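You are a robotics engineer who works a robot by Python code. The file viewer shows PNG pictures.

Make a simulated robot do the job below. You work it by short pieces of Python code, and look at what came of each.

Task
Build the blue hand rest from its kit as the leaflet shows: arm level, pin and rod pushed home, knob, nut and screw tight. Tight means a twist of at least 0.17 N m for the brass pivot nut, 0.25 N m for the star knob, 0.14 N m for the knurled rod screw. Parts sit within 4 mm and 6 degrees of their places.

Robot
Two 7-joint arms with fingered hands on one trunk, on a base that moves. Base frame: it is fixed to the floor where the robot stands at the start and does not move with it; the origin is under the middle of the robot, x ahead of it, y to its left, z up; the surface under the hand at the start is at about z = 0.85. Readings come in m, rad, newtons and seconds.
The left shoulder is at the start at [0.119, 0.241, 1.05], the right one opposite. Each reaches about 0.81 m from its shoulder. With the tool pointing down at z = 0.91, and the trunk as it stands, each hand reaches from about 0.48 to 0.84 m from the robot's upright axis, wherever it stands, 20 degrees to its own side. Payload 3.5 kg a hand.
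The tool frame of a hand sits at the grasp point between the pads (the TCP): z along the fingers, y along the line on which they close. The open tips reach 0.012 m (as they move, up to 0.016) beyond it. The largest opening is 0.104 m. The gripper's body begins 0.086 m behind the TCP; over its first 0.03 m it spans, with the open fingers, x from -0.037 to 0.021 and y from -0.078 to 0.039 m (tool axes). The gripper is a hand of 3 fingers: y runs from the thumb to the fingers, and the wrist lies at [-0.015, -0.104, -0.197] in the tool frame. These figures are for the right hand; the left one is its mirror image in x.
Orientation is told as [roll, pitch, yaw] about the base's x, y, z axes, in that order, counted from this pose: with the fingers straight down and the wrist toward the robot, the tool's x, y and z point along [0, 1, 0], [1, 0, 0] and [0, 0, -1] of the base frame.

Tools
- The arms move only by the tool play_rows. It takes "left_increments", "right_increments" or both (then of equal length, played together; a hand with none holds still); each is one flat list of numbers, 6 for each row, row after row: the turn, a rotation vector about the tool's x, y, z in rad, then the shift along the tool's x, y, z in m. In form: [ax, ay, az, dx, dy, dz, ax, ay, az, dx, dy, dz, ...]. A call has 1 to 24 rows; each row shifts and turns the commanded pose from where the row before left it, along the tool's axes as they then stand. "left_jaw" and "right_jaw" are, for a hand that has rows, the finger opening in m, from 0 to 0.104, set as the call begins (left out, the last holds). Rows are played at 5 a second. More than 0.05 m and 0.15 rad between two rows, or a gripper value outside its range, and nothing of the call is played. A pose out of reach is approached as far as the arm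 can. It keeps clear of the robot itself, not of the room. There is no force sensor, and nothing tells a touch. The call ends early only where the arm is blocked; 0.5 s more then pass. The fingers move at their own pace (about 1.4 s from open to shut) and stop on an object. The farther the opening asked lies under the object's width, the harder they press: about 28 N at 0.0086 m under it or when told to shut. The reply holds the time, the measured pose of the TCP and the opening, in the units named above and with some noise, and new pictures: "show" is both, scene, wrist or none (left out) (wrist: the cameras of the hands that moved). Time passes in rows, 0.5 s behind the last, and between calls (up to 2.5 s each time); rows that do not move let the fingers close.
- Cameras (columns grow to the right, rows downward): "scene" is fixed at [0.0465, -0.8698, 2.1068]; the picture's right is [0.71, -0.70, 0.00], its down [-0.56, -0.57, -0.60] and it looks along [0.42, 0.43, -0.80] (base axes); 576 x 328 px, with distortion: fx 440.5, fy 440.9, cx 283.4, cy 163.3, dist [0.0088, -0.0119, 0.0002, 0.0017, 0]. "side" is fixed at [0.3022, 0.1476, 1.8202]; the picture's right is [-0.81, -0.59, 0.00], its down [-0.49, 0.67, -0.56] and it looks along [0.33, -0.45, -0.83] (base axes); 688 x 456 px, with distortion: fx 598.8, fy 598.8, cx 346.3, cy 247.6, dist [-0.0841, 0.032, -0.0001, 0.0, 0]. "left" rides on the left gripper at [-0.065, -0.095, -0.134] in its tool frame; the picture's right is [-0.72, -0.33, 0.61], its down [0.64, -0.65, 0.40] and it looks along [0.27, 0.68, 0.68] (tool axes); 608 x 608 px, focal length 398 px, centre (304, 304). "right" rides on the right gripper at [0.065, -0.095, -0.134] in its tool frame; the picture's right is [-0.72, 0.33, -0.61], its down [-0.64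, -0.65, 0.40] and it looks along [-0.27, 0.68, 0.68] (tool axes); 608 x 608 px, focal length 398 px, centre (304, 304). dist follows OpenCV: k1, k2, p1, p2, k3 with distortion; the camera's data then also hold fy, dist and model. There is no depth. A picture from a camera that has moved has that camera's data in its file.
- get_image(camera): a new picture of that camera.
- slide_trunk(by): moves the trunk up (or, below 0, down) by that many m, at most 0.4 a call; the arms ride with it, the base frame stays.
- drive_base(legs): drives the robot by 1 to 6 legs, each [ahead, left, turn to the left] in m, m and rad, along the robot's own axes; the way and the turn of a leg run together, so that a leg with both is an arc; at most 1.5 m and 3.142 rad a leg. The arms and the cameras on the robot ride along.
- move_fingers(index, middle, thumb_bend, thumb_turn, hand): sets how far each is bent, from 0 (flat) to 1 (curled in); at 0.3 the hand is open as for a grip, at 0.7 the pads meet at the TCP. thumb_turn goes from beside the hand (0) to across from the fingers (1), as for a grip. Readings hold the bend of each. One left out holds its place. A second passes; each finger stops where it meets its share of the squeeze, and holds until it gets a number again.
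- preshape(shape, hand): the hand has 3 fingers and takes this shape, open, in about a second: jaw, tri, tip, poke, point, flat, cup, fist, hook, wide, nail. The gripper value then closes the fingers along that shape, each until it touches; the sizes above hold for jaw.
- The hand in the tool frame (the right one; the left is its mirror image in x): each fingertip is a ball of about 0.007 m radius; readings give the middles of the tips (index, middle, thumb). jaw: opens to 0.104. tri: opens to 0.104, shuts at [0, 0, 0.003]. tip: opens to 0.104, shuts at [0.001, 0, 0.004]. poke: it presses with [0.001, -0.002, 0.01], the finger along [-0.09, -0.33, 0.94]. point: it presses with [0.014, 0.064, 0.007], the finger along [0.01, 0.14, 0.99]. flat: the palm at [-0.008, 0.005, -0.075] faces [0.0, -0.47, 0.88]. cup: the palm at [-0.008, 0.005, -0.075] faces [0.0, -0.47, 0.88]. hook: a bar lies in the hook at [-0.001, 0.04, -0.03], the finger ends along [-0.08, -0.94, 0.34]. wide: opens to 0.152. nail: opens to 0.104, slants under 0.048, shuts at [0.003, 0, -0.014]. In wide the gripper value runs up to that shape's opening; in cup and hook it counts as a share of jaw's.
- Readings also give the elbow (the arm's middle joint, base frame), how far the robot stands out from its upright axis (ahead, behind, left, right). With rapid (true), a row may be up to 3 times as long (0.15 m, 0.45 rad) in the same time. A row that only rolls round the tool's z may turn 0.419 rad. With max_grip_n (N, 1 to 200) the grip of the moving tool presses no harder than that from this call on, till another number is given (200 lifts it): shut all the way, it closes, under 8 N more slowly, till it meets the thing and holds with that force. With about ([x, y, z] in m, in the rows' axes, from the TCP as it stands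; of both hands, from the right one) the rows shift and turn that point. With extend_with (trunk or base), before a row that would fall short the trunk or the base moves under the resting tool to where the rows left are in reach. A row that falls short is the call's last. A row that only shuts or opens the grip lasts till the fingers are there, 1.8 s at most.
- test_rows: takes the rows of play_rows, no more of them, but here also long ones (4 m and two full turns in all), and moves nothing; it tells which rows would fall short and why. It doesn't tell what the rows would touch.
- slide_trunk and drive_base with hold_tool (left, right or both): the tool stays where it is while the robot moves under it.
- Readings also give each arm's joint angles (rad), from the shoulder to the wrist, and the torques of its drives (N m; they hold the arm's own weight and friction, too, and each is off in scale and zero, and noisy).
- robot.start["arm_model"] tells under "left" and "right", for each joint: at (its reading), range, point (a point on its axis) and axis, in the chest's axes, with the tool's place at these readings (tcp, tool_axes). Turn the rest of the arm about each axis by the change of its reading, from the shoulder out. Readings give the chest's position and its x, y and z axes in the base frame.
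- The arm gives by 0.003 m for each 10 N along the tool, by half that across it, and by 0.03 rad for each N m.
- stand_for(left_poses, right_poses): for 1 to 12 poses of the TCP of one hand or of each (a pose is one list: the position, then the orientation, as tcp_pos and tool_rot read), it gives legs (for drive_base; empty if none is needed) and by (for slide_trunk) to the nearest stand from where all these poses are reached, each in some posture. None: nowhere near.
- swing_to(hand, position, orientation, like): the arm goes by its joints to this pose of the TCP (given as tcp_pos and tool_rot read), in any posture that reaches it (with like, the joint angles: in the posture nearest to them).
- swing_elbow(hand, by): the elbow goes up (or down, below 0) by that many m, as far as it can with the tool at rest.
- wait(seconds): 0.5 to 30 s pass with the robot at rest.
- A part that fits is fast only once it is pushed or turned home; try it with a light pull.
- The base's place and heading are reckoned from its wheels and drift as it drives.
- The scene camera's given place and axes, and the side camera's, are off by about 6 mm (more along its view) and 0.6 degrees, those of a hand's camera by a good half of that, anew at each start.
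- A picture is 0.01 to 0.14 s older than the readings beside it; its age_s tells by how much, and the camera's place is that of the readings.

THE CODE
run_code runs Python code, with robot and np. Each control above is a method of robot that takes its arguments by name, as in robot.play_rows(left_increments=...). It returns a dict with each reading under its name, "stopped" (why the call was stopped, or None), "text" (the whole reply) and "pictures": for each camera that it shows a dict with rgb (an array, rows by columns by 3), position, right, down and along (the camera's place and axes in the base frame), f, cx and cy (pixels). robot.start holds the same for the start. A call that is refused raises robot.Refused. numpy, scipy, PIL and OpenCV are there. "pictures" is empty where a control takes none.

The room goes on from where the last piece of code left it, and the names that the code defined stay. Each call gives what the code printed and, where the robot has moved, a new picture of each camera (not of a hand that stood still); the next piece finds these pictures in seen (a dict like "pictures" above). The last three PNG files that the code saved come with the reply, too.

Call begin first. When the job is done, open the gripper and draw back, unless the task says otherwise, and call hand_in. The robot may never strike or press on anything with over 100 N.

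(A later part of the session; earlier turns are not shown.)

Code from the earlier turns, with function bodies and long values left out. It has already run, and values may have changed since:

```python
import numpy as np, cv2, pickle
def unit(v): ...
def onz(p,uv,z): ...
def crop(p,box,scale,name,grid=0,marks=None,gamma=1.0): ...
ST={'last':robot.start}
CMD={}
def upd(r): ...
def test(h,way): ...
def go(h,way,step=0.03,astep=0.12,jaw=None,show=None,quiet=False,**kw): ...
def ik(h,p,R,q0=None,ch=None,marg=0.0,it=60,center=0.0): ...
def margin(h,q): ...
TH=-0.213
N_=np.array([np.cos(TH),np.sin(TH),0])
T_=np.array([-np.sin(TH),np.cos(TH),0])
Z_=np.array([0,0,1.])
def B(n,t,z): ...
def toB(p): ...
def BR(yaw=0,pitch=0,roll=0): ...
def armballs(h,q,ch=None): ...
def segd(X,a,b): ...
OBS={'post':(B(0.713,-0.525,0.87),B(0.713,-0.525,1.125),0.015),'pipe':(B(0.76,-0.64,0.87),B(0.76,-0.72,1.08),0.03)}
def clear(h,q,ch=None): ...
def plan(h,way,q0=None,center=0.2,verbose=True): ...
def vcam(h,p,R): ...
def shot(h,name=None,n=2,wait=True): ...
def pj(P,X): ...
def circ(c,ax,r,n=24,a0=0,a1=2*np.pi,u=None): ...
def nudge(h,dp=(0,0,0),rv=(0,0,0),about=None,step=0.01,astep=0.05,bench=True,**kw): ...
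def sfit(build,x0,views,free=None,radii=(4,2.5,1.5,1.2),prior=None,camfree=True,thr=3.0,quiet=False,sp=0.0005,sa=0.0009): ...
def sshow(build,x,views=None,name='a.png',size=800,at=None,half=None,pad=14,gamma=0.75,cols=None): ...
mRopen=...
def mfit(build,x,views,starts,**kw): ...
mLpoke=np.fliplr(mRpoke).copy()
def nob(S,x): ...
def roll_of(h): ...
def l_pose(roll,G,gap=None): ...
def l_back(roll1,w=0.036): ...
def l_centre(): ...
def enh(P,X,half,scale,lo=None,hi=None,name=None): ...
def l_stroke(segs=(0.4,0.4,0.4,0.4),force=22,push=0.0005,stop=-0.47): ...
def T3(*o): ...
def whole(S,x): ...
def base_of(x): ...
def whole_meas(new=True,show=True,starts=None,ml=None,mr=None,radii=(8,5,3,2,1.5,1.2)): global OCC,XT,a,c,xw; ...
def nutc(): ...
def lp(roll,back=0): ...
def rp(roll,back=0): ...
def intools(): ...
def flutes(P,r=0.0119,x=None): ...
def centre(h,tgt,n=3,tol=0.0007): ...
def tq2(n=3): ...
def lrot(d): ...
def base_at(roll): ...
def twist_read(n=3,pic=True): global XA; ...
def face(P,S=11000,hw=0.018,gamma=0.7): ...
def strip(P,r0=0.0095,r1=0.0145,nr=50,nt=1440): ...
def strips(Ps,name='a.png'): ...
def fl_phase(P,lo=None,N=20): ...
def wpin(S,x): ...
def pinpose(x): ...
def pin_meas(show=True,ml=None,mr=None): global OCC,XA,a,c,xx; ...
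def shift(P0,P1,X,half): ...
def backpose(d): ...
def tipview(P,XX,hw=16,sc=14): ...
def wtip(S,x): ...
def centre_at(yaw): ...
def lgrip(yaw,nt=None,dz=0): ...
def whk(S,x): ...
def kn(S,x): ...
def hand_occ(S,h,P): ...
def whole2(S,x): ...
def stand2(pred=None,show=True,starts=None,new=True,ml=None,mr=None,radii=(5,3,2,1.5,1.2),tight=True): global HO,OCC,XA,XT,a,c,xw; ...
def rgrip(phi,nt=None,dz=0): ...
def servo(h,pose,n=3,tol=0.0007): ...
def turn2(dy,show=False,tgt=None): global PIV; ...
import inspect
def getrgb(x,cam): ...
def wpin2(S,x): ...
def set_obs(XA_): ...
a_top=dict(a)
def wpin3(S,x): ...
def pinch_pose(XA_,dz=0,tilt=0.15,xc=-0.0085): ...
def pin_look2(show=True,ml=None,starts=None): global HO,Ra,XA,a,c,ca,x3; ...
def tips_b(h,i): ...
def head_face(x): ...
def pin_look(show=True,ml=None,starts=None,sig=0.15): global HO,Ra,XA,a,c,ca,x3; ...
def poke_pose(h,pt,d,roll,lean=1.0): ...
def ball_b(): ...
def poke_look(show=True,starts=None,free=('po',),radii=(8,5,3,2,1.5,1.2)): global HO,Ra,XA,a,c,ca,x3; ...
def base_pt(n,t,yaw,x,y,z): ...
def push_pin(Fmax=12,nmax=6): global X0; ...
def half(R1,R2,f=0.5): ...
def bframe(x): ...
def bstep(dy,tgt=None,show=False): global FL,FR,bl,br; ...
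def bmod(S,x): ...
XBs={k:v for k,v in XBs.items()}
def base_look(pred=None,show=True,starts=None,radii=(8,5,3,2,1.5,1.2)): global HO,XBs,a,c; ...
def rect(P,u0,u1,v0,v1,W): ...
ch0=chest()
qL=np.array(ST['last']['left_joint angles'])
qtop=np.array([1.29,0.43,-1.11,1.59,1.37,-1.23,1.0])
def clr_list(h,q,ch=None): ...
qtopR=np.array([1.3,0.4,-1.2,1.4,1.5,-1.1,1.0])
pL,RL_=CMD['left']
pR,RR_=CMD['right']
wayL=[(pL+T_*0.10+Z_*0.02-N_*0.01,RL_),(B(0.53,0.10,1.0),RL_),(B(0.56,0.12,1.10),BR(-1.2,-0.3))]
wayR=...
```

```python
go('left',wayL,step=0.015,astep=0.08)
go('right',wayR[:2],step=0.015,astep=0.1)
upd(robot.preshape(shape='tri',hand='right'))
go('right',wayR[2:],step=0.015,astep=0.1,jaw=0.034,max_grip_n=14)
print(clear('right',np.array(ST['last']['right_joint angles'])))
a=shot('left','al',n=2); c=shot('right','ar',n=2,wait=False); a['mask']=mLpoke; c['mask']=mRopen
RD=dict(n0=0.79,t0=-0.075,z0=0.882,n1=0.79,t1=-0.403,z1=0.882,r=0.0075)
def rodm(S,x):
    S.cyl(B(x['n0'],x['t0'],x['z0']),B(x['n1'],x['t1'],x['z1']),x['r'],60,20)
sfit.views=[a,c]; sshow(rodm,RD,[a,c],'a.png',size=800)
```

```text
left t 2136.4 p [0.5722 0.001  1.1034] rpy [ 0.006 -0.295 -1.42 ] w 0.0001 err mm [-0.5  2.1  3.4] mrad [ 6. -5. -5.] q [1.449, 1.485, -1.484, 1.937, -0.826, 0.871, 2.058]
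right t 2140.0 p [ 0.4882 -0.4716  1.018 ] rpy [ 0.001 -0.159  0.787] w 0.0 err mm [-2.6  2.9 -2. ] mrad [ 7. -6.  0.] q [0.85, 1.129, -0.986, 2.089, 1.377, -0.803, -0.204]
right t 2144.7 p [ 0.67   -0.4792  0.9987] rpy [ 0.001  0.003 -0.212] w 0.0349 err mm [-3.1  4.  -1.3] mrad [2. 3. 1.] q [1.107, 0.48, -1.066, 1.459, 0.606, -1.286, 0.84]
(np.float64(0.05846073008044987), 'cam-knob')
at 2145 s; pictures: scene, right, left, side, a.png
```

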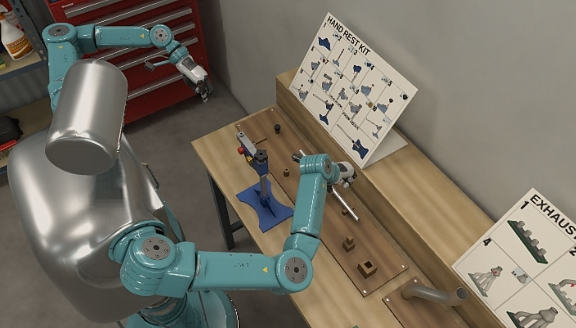

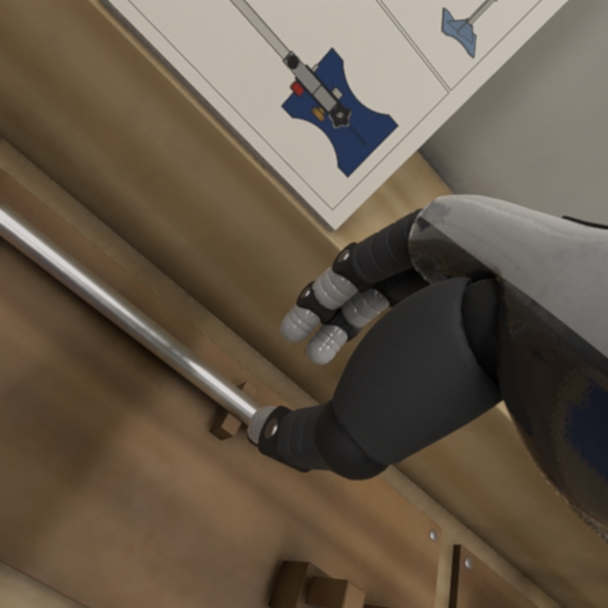

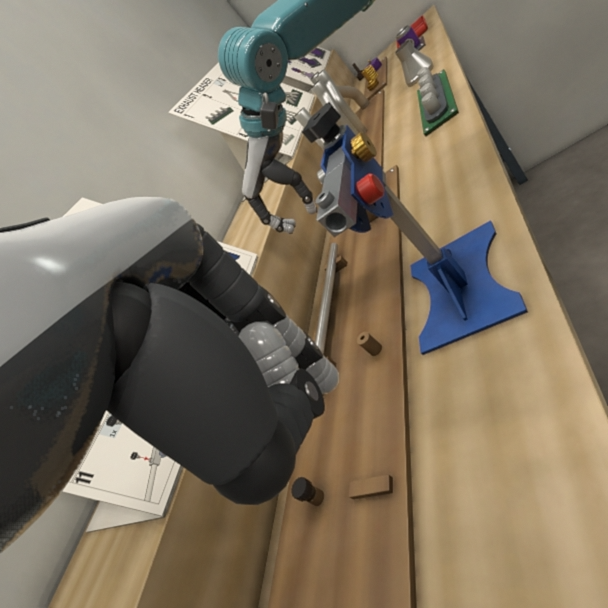

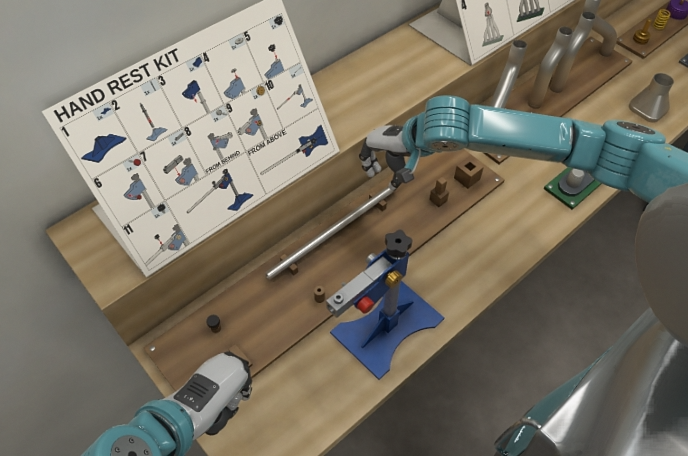

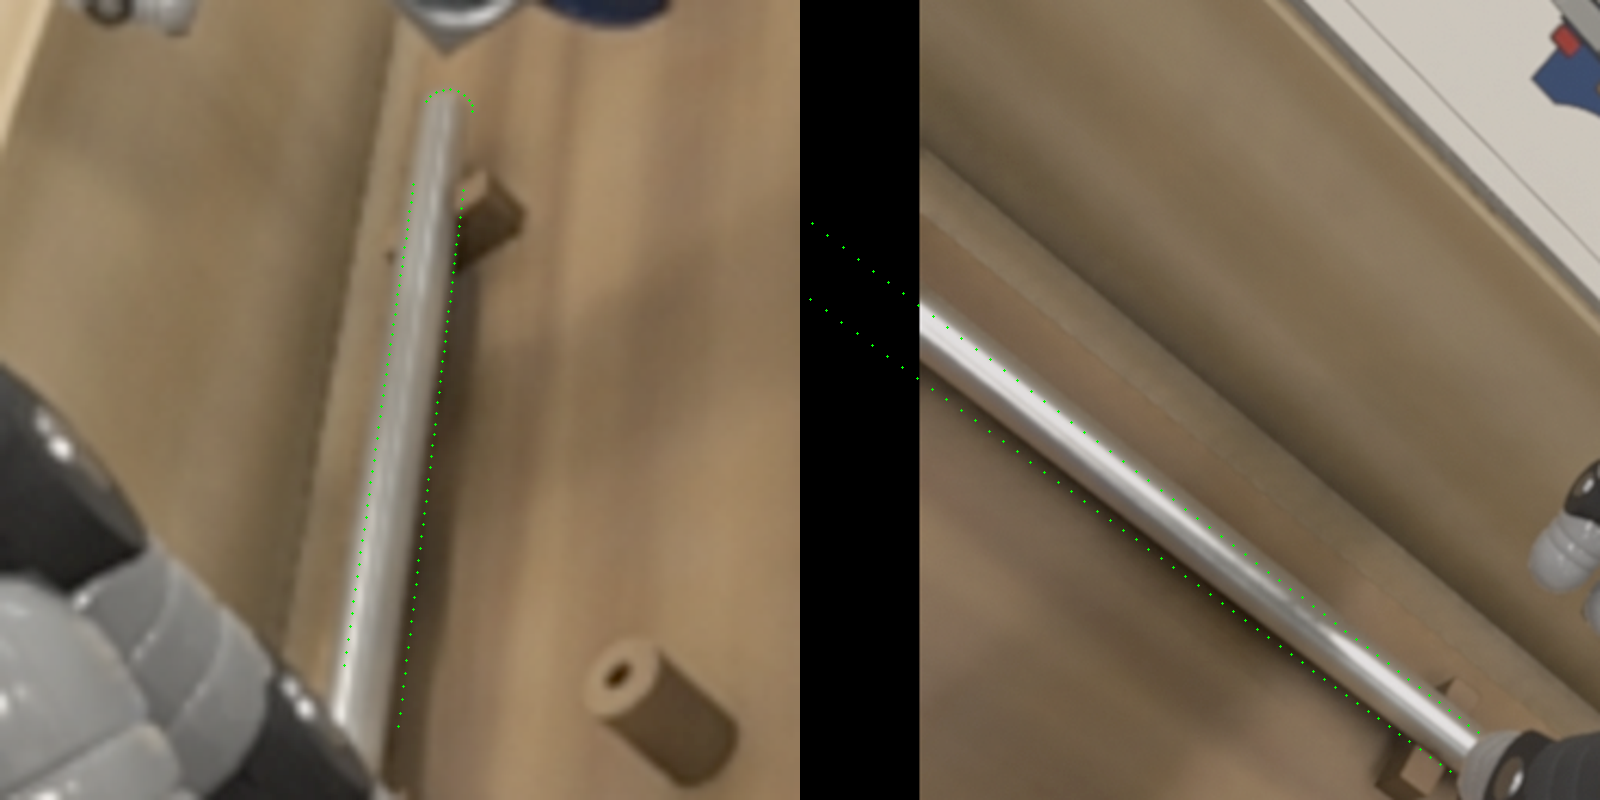

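```python
a1=dict(a); c1=dict(c)
go('right',[(B(0.783,-0.243,0.975),BR(0.0,0))],step=0.012)
print(clr_list('right',np.array(ST['last']['right_joint angles'])))
nudge('left',(-0.05,0,0.0),step=0.015,quiet=True)
a=shot('left','al',n=2); c=shot('right','ar',n=2,wait=False); a['mask']=mLpoke; c['mask']=mRopen
RD=mfit(rodm,RD,[a_top,a1,c1,a,c],[{'n0':0.002,'n1':0.002},{'n0':0.002,'n1':0.002,'t1':0.003},{'n0':0.002,'n1':0.002,'t0':0.003},{'n0':0.002,'n1':0.002,'t0':-0.003,'t1':0.003}],radii=(5,3,2,1.5,1.2),sp=0.001,sa=0.002)
sshow(rodm,RD,None,'a.png',size=620,cols=3)
```

```text
right t 2147.1 p [ 0.7112 -0.3995  0.9734] rpy [ 0.     0.003 -0.21 ] w 0.0349 err mm [-2.7  3.5 -1.6] mrad [1. 3. 3.] q [1.138, 0.194, -1.11, 1.155, 0.501, -1.223, 0.873]
{'upper': (0.194, 'knob'), 'fore': (0.046, 'knob'), 'wrist': (0.069, 'knob'), 'palm': (0.084, 'brk'), 'cam': (0.044, 'knob')}
score 0.63 n0=0.8032 t0=-0.0775 z0=0.8672 n1=0.7923 t1=-0.4082 z1=0.8773 r=0.0061
at 2149 s; pictures: scene, right, left, side, a.png
```

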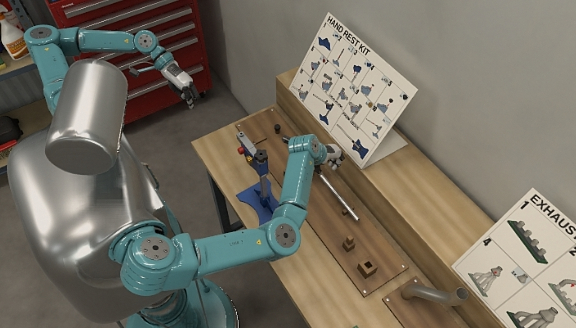

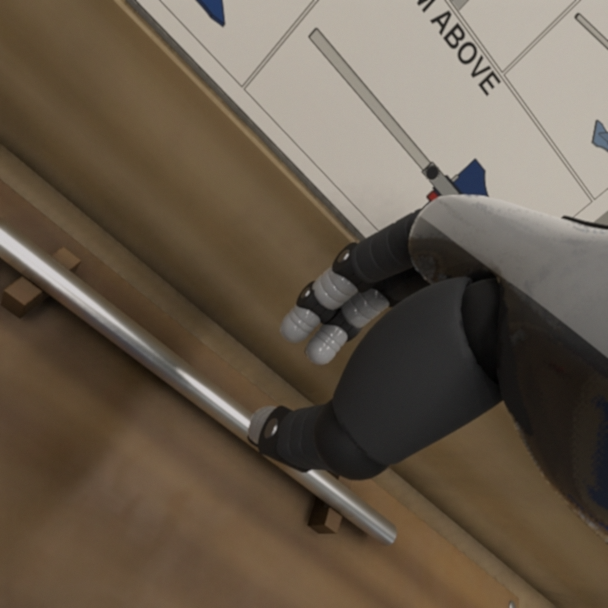

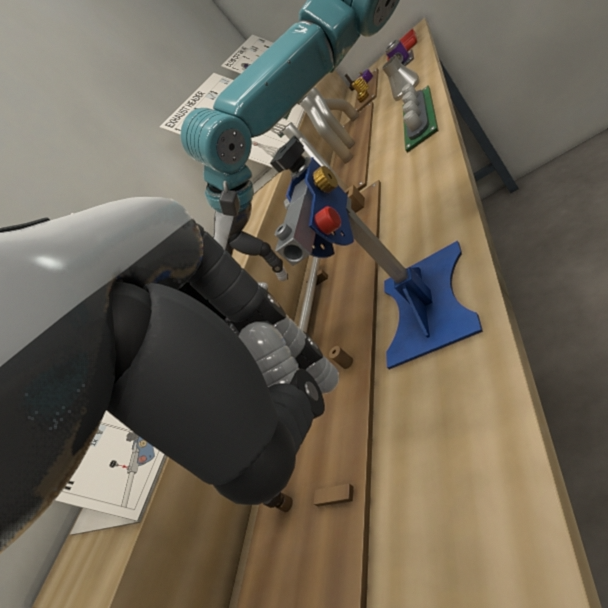

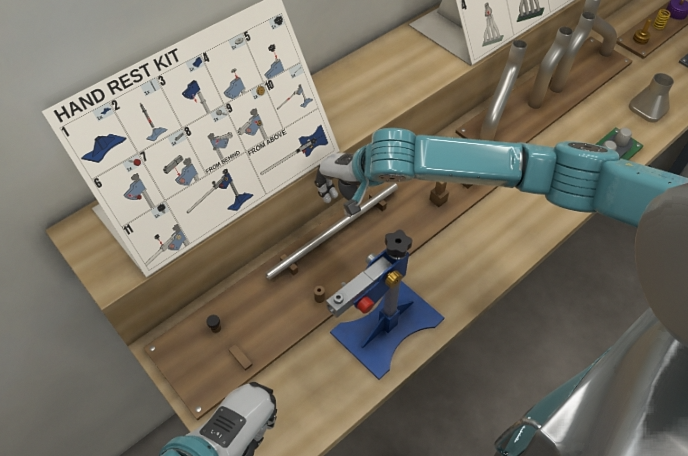

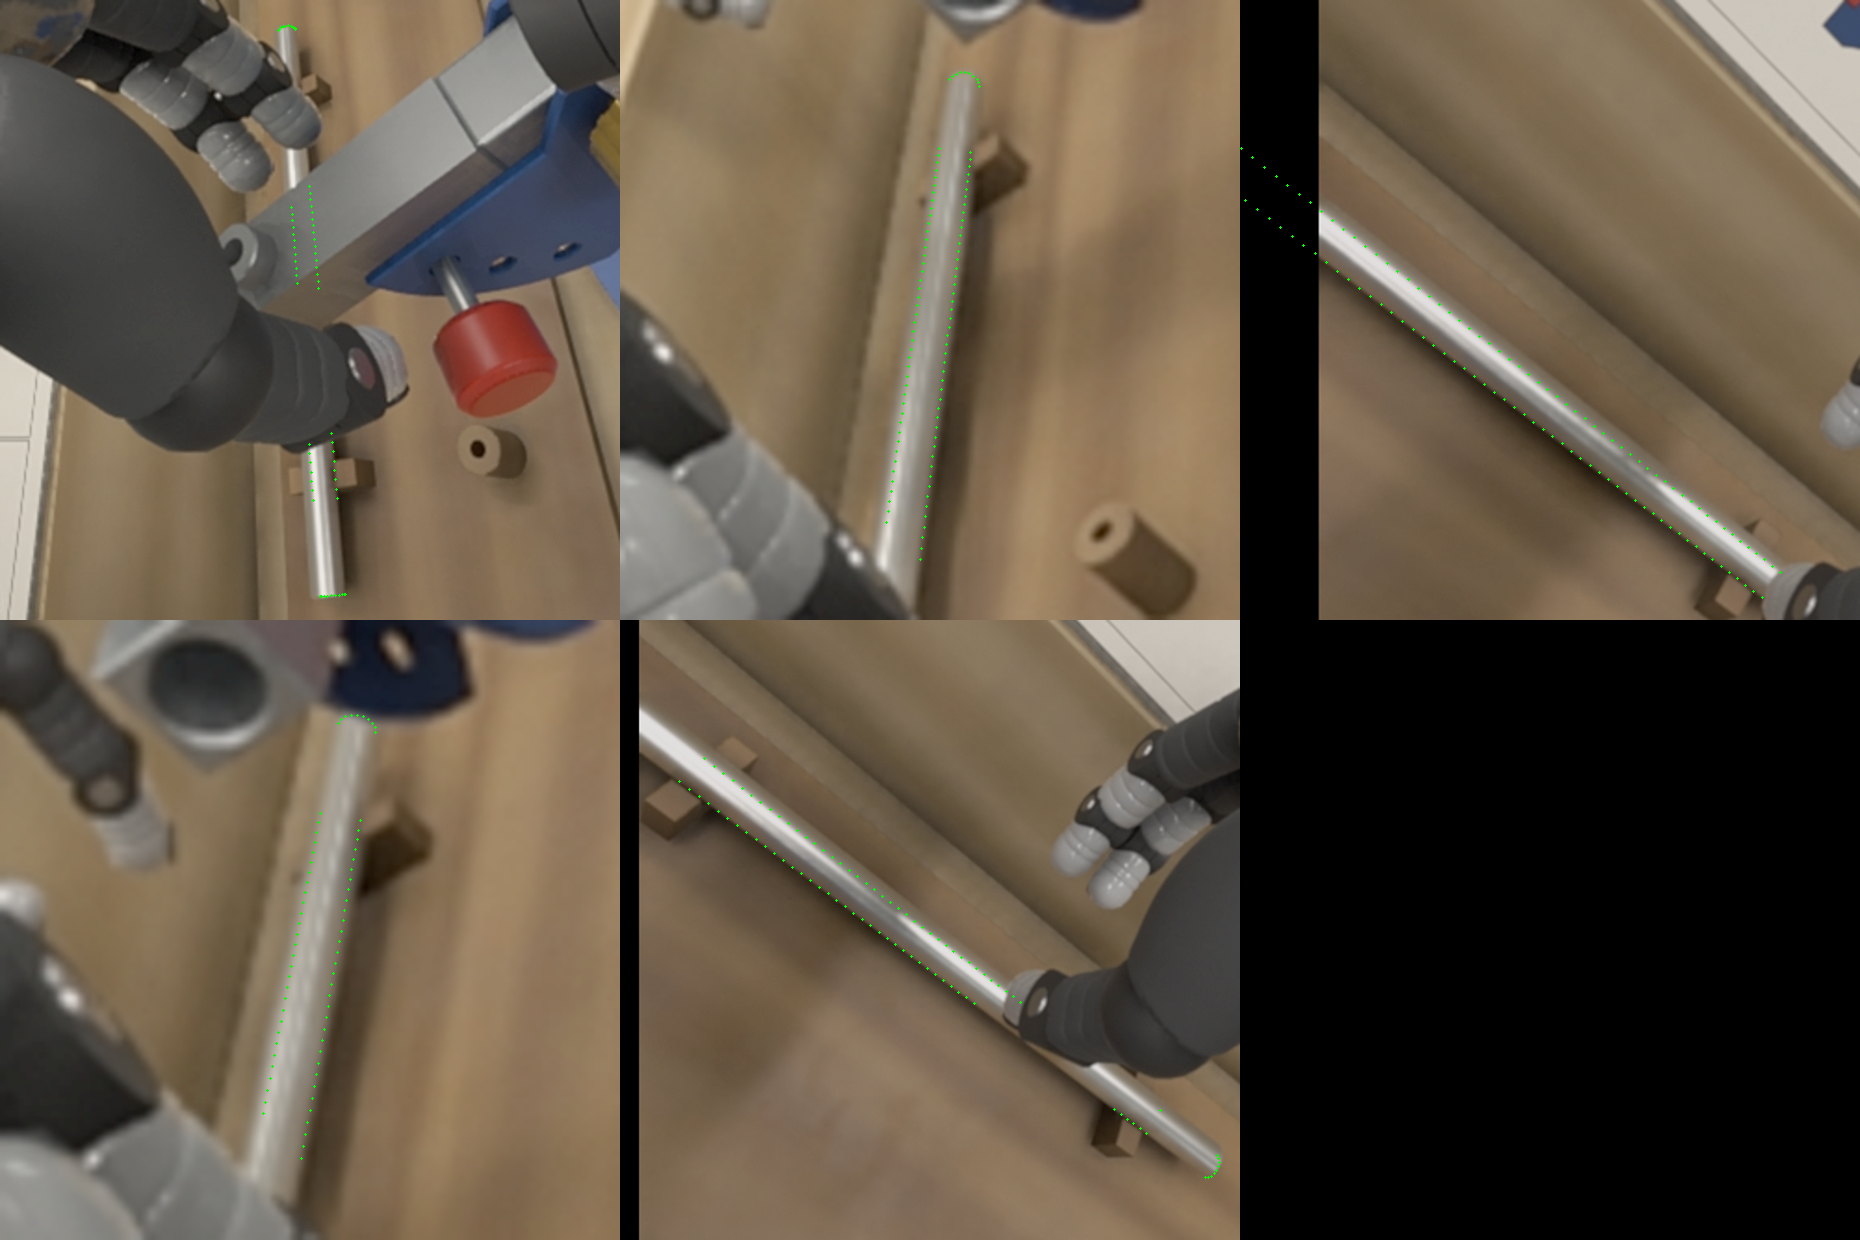

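```python
a2=dict(a); c2=dict(c); pL2=CMD['left']
wayL=[(B(0.58,0.06,0.97),BR(-1.3,-0.3)),(B(0.60,0.02,0.905),BR(-1.3,-0.3))]
plan('left',wayL); go('left',wayL,step=0.015,astep=0.08)
a3=shot('left','al',n=2); a3['mask']=mLpoke
def chroma(P):
    Q=dict(P); im=np.asarray(P['rgb'],float); s=(im[...,0]-im[...,2])/(im.sum(2)/3+10); g=np.clip(s*330,0,255); Q['rgb']=np.dstack([g,g,g]); return Q
def rodm(S,x):
    S.cyl(B(x['n0'],x['t0'],x['z0']),B(x['n1'],x['t1'],x['z0']+x['dz']),x['r'],60,20)
RD=dict(n0=0.794,t0=-0.077,z0=0.880,n1=0.791,t1=-0.406,dz=0,r=0.0075)
V=[a_top,a1,c1,a2,c2,a3]
RD=mfit(rodm,RD,[chroma(v) for v in V],[{},{'n0':0.003,'n1':0.003,'z0':-0.004},{'n0':-0.003,'n1':-0.003,'z0':0.004}],radii=(7,5,3,2,1.5,1.2),sp=0.001,sa=0.002,prior={'dz':(0,0.0005)})
vs=[dict(v,rgb=w['rgb']) for v,w in zip(sfit.views,V)]
sshow(rodm,RD,vs,'a.png',size=620,cols=3)
```

```text
plan [0.58 0.06 0.97] clear 0.122 palm-brk margin 0.46 err 0.0000 [ 1.01  1.18 -1.33  1.75 -0.92  0.71  1.86]
 plan [0.6   0.02  0.905] clear 0.064 palm-bench margin 0.84 err 0.0000 [ 0.93  0.98 -1.35  1.57 -0.96  0.64  1.8 ]
left t 2152.6 p [ 0.589  -0.1078  0.9071] rpy [-0.001 -0.298 -1.512] w 0.0001 err mm [-1.7 -0.5  2.1] mrad [2. 1. 1.] q [1.126, 0.988, -1.628, 1.578, -0.749, 0.548, 1.676]
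score 0.53 n0=0.7966 t0=-0.0773 z0=0.8775 n1=0.7922 t1=-0.4071 dz=0.0007 r=0.0063
at 2153 s; pictures: scene, left, side, a.png
```

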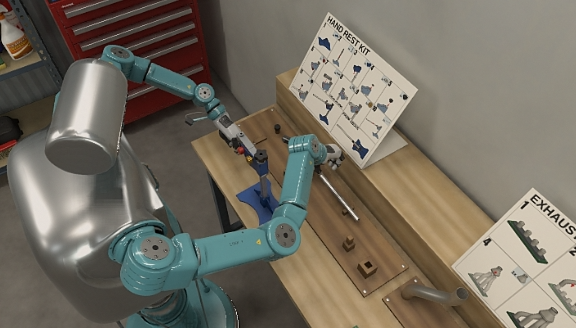

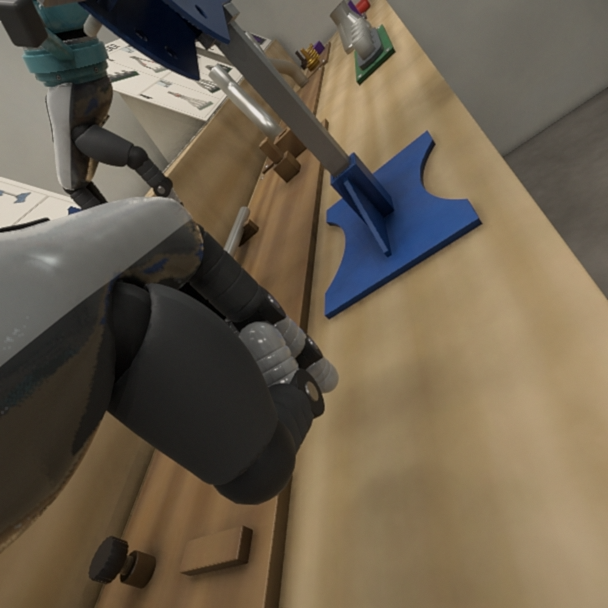

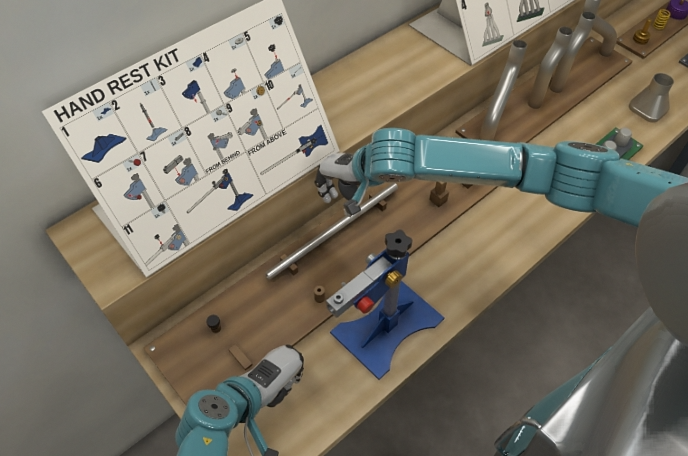

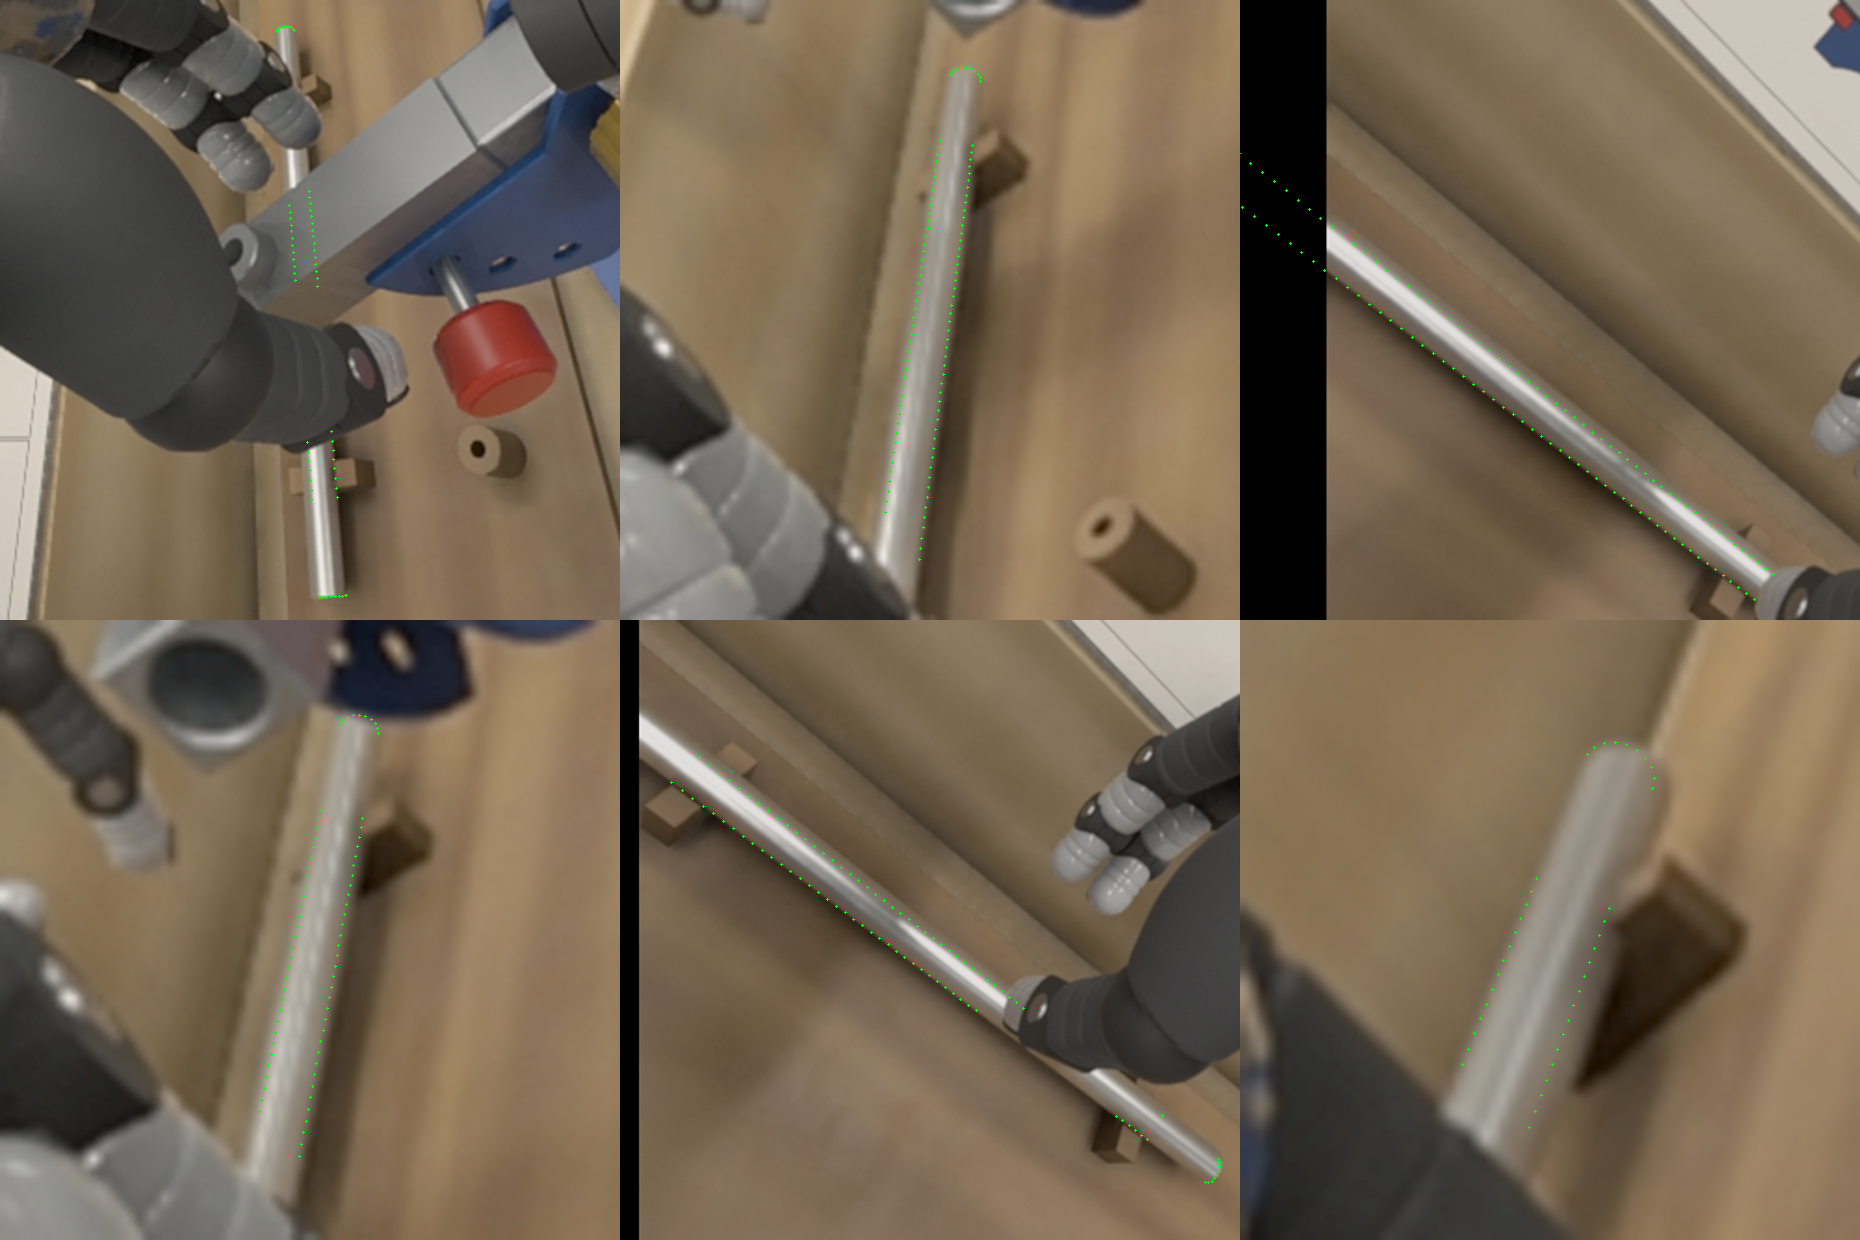

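```python
E0=B(0.7966,-0.0773,0.8775)
for yw in (-1.5,-1.7,-1.9):
    for p in (B(0.62,0.0,0.905),B(0.66,0.0,0.915),B(0.68,-0.02,0.925)):
        P=vcam('left',p,BR(yw,-0.3)); uv=pj(P,E0); q,e=ik('left',p,BR(yw,-0.3),center=0.2)
        print(yw,toB(p).round(2),uv.round(0),mLpoke[int(np.clip(uv[1],0,607)),int(np.clip(uv[0],0,607))],toB(P['position']).round(3),round(margin('left',q),2),clear('left',q))
```

```text
-1.5 [ 0.62 -0.    0.9 ] [157. 451.] 255 [0.549 0.121 1.002] 1.09 (np.float64(0.06398186124330499), 'palm-bench')
-1.5 [ 0.66 -0.    0.92] [201. 431.] 0 [0.589 0.121 1.012] 1.06 (np.float64(0.07398187993976171), 'palm-bench')
-1.5 [ 0.68 -0.02  0.92] [227. 446.] 0 [0.609 0.101 1.022] 1.0 (np.float64(0.08398188079851246), 'palm-bench')
-1.7 [ 0.62 -0.    0.9 ] [134. 505.] 255 [0.574 0.133 1.002] 0.93 (np.float64(0.06398179118721473), 'palm-bench')
-1.7 [ 0.66 -0.    0.92] [184. 474.] 255 [0.614 0.133 1.012] 0.8 (np.float64(0.07398187901037759), 'palm-bench')
-1.7 [ 0.68 -0.02  0.92] [215. 485.] 0 [0.634 0.113 1.022] 0.71 (np.float64(0.08398203398355789), 'palm-bench')
-1.9 [ 0.62 -0.    0.9 ] [113. 568.] 255 [0.602 0.14  1.002] 0.7 (np.float64(0.06398180962898528), 'palm-bench')
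-1.9 [ 0.66 -0.    0.92] [168. 523.] 255 [0.642 0.14  1.012] 0.49 (np.float64(0.07147607732864839), 'fore-shelf')
-1.9 [ 0.68 -0.02  0.92] [206. 528.] 255 [0.662 0.12  1.022] 0.25 (np.float64(0.06703755910990489), 'fore-shelf')
at 2153 s; pictures: none, as the robot has not moved
```

```python
go('left',[(B(0.62,0.0,0.905),BR(-1.72,-0.3))],step=0.012,astep=0.08)
a4=shot('left','al',n=3); a4['mask']=mLpoke
def ring(S,x):
    e=B(x['n0'],x['t0'],x['z0']); d=unit(e-B(x['n1'],x['t1'],x['z0']+x['dz']))
    S.add(circ(e,d,x['r'],28),True); S.add(circ(e,d,x['ri'],24),True)
uv=pj(a4,E0); print(uv)
xr=dict(RD,r=0.0075,ri=0.006,n0=0.7957,z0=0.8768)
sfit.views=[a4]; sshow(ring,xr,[a4],'a.png',size=800,at=E0,half=0.025)
```

```text
left t 2154.8 p [ 0.6062 -0.1295  0.9081] rpy [-0.002 -0.296 -1.939] w 0.0001 err mm [0.2 1.6 3.1] mrad [ 4.  0. -7.] q [1.176, 0.705, -1.574, 1.134, -0.716, 1.077, 1.391]
[136.6965 509.5529]
at 2155 s; pictures: scene, left, side, a.png
```

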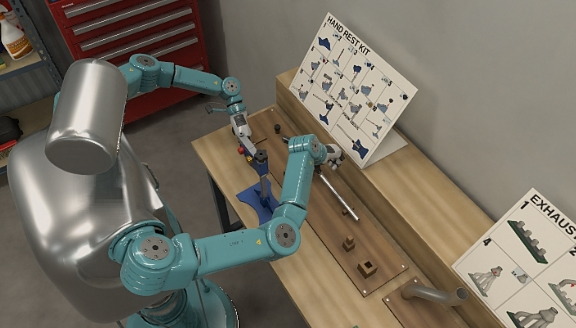

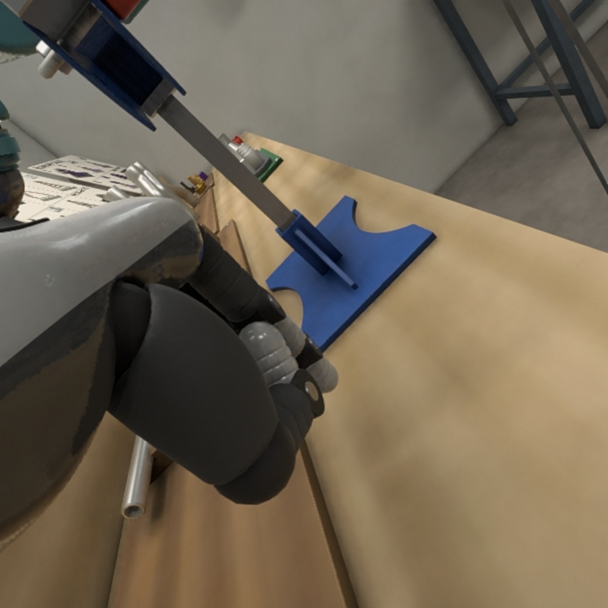

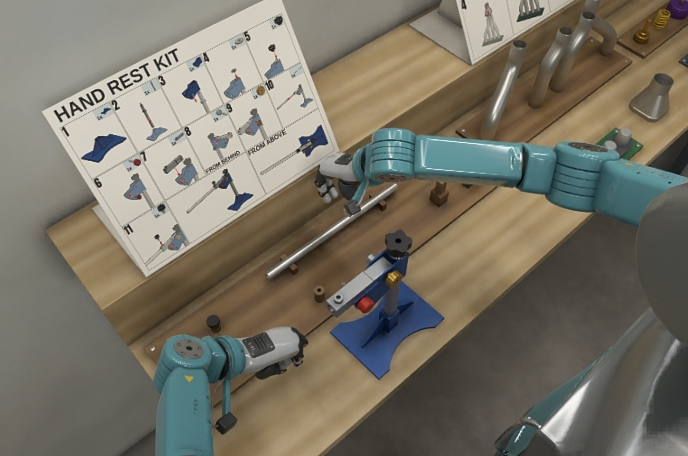

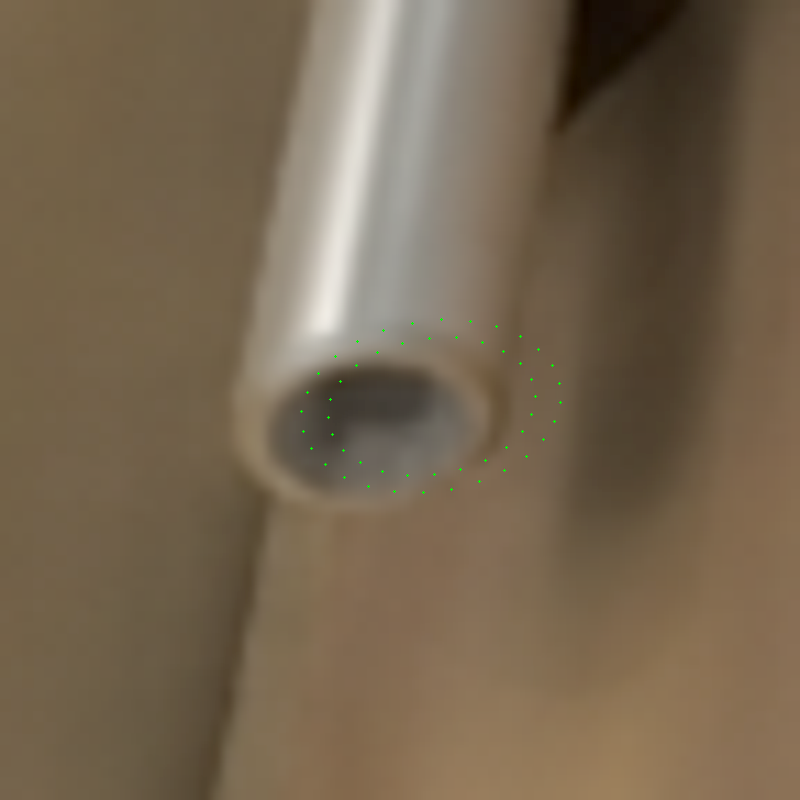

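```python
def rod_top(S,x,key=''):
    e0=B(x['n0'],x['t0'],x['z0']); e1=B(x['n1'],x['t1'],x['z0']+x['dz']); d=unit(e0-e1)
    v=S.cam-(e0+e1)/2; v=unit(v-(v@d)*d); s=np.cross(d,v); s=s*np.sign(s@(Z_+N_))
    dist=np.linalg.norm(np.cross(S.cam-e0,d)); k=x['r']/dist
    off=x['r']*(s*np.sqrt(1-k*k)+v*k)
    P=np.array([e1+(e0-e1)*u+off for u in np.linspace(0.02,0.98,60)])
    S.add((P,np.tile(d,(60,1))),True)
    S.add(circ(e0,d,x['ri'],24),bool((S.cam-e0)@d>0.1))
print(type(circ(E0,T_,0.007,4)), [np.shape(u) for u in circ(E0,T_,0.007,4)])
def rod_base(S,x):
    rod_top(S,x); bmod(S,dict(XBs,n=x['bn'],t=x['bt'],yaw=x['by'],z=0.85,rx=0,ry=0))
HO=[]
xr=dict(RD,r=0.008,ri=0.0065,n0=0.792,n1=0.7885,z0=0.882,dz=0,bn=0.5845,bt=-0.1808,by=0.0228)
V=[a1,c1,a2,c2,a3,a4]
xr=mfit(rod_base,xr,V,[{},{'n0':0.002,'n1':0.002,'z0':-0.003}],free=['n0','n1','z0','t0','ri','bn','bt','by'],radii=(4,3,2,1.5,1.2),sp=0.0015,sa=0.002)
sshow(rod_base,xr,None,'a.png',size=620,cols=3)
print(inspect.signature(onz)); crop(c2,(0,220,110,330),8,'b.png',grid=10)
```

```text
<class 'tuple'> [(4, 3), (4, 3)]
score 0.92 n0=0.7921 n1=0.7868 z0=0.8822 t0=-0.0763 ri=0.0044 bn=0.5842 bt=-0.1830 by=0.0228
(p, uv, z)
at 2155 s; pictures: a.png, b.png
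```

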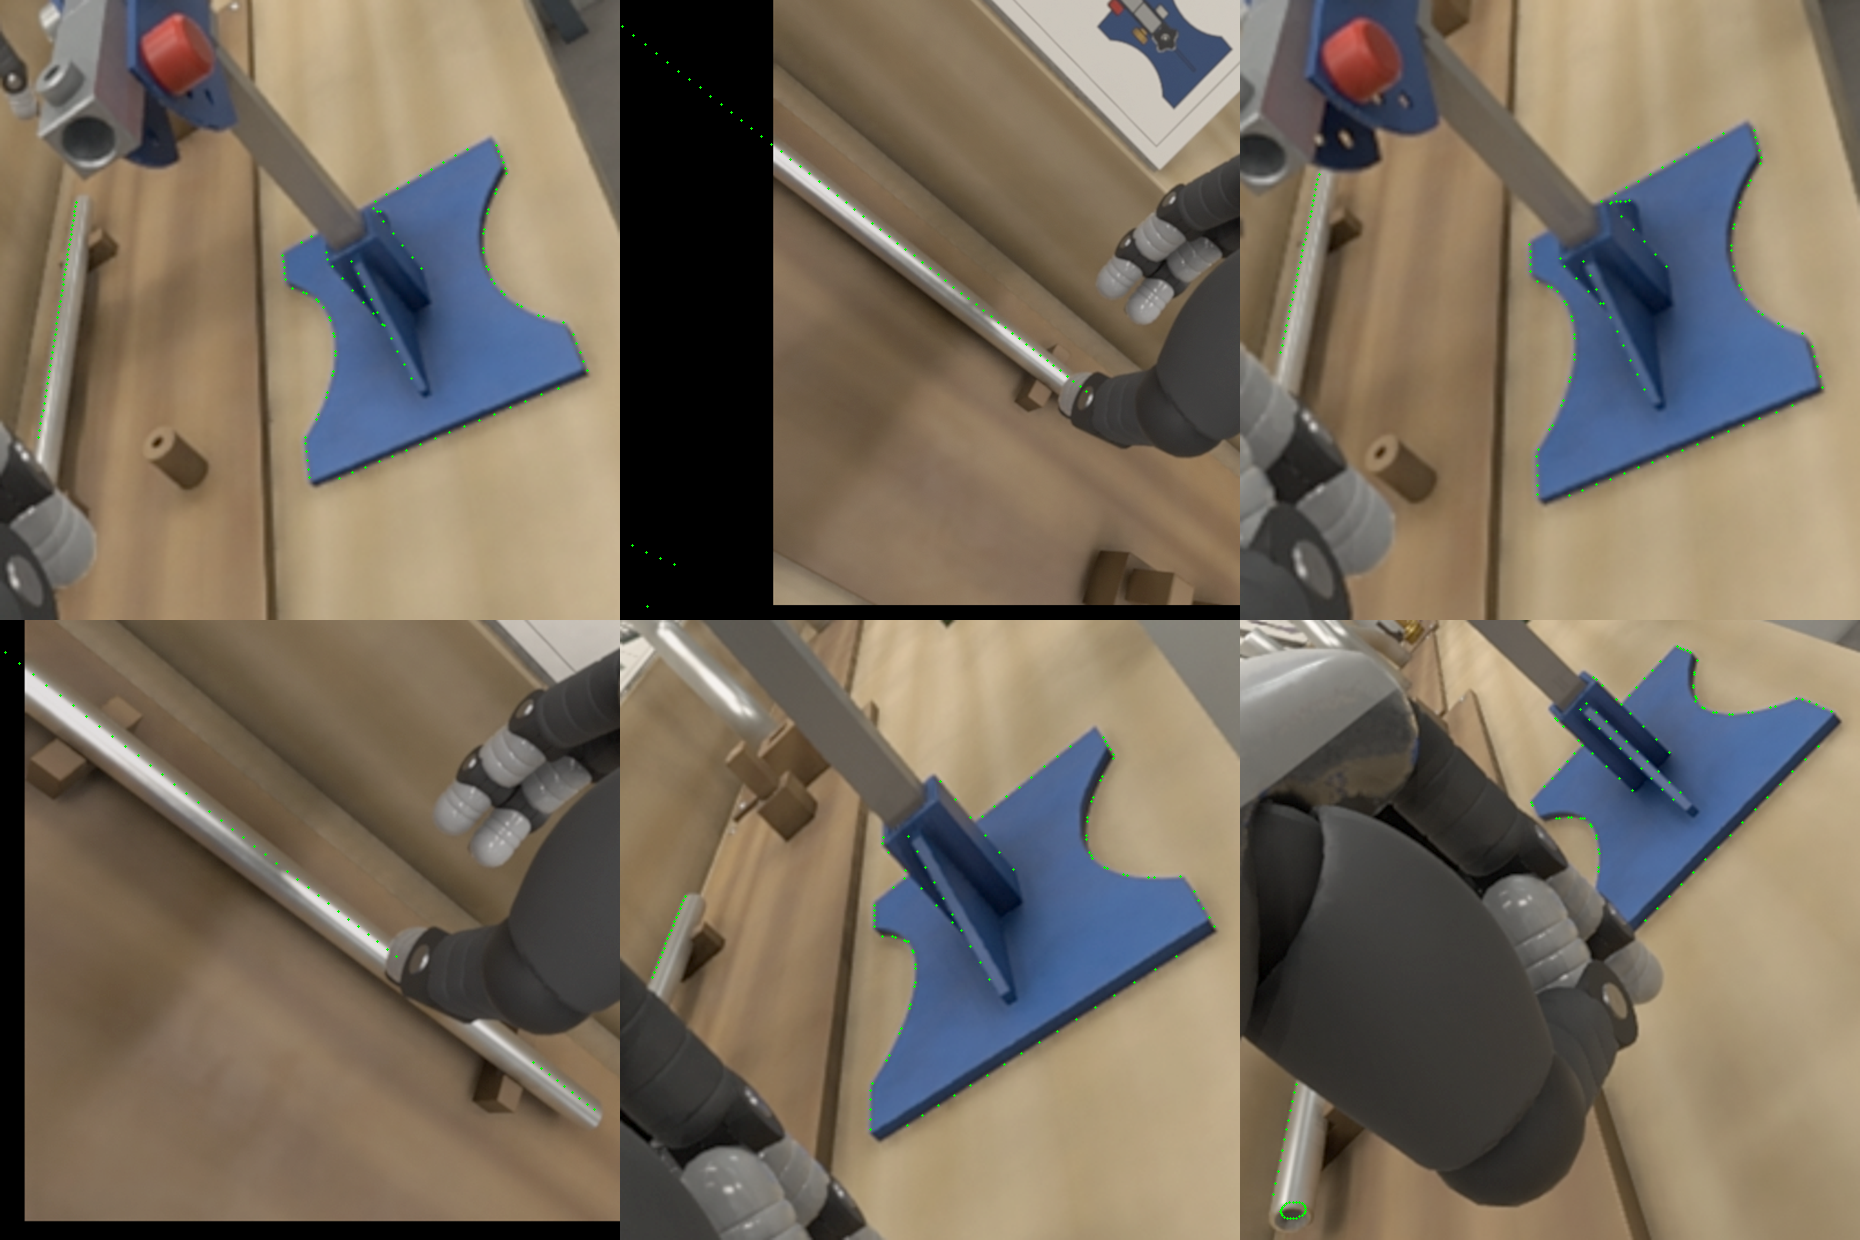

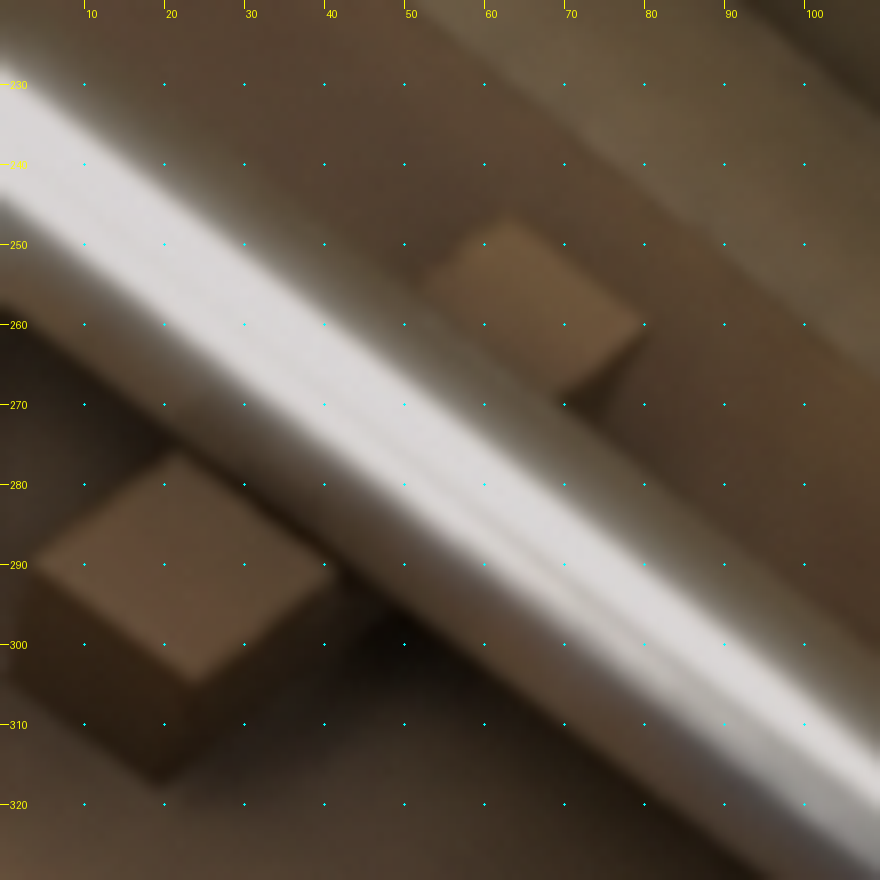

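```python
from scipy.optimize import brentq, minimize_scalar
pb=onz(c2,(19.0,317.0),0.86)
zt=minimize_scalar(lambda z:np.linalg.norm((onz(c2,(23.2,304.5),z)-pb)[:2]),bounds=(0.86,0.9),method='bounded').x
pn=onz(c2,(23.2,304.5),zt); pf=onz(c2,(79.8,259.3),zt); print('top z',zt,toB(pb),toB(pn),toB(pf),'centre n',toB((pn+pf)/2))
cam=toB(c2['position'])
def ang(uv): 
    X=toB(onz(c2,uv,0.88)); return np.arctan2(cam[2]-X[2],X[0]-cam[0]), X[1]
lo=ang((47,293.5)); hi=ang((69.5,269)); print(lo,hi)
am=(lo[0]+hi[0])/2; nc=toB((pn+pf)/2)[0]; zc=cam[2]-np.tan(am)*(nc-cam[0]); D=np.hypot(nc-cam[0],zc-cam[2]); print('n',nc,'z',zc,'r',D*np.sin((lo[0]-hi[0])/2))
```

```text
top z 0.8769442517302354 [ 0.7767 -0.1298  0.86  ] [ 0.7767 -0.1298  0.8769] [ 0.8169 -0.1301  0.8769] centre n [ 0.7968 -0.1299  0.8769]
(np.float64(1.1448827545740043), np.float64(-0.1336117532687912)) (np.float64(1.0765708692225988), np.float64(-0.1312575881340033))
n 0.7967788693744816 z 0.8798984797511351 r 0.008518414213302147
at 2155 s; pictures: none, as the robot has not moved
```

```python
print('wall foot n',toB(onz(c2,(101,227),0.85)))
go('left',[(B(0.59,0.06,0.97),BR(-1.4,-0.3)),(B(0.56,0.10,1.08),BR(-1.3,-0.3))],step=0.015,astep=0.08)
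RG=BR(-0.014,-0.04); GP=B(0.7947,-0.2422,0.8805); RGt=np.array([0,0,0.002])
go('right',[(GP-RG@RGt+Z_*0.06,RG)],step=0.01,jaw=0.032)
print(clr_list('right',np.array(ST['last']['right_joint angles'])))
print(servo('right',(GP-RG@RGt+Z_*0.06,RG)))
nudge('right',(0,0,-0.035),step=0.007)
print(clr_list('right',np.array(ST['last']['right_joint angles'])))
print(servo('right',(GP-RG@RGt+Z_*0.025,RG)))
c=shot('right','ar',n=2); c['mask']=mRopen
RD=dict(n0=0.7970,t0=-0.0772,z0=0.8805,n1=0.7924,t1=-0.4072,dz=0,r=0.008)
sshow(rodm,RD,[c],'a.png',size=900)
```

```text
wall foot n [ 0.8624 -0.1168  0.85  ]
left t 2159.0 p [ 0.5686 -0.0201  1.0829] rpy [ 0.002 -0.302 -1.511] w 0.0001 err mm [0.1 0.5 2.9] mrad [-2. -2.  3.] q [1.408, 1.412, -1.501, 1.904, -0.798, 0.873, 1.965]
right t 2160.8 p [ 0.7235 -0.402   0.9403] rpy [ 0.003 -0.039 -0.226] w 0.0315 err mm [-2.   2.7 -2.2] mrad [3. 0. 1.] q [1.098, 0.148, -1.127, 1.038, 0.422, -1.1, 0.904]
{'upper': (0.181, 'knob'), 'fore': (0.033, 'knob'), 'wrist': (0.07, 'brk'), 'palm': (0.091, 'brk'), 'cam': (0.05, 'brk')}
[ 0.3  0.3 -0.1]
right t 2164.0 p [ 0.7242 -0.4039  0.9062] rpy [ 0.003 -0.039 -0.228] w 0.0315 err mm [-2.5  3.6 -2.4] mrad [ 3.  0. -1.] q [1.077, 0.124, -1.166, 0.937, 0.414, -0.998, 0.918]
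{'upper': (0.175, 'knob'), 'fore': (0.031, 'knob'), 'wrist': (0.072, 'brk'), 'palm': (0.101, 'brk'), 'cam': (0.059, 'brk')}
[-0.2  0.1  0.3]
at 2167 s; pictures: scene, right, left, side, a.png
```

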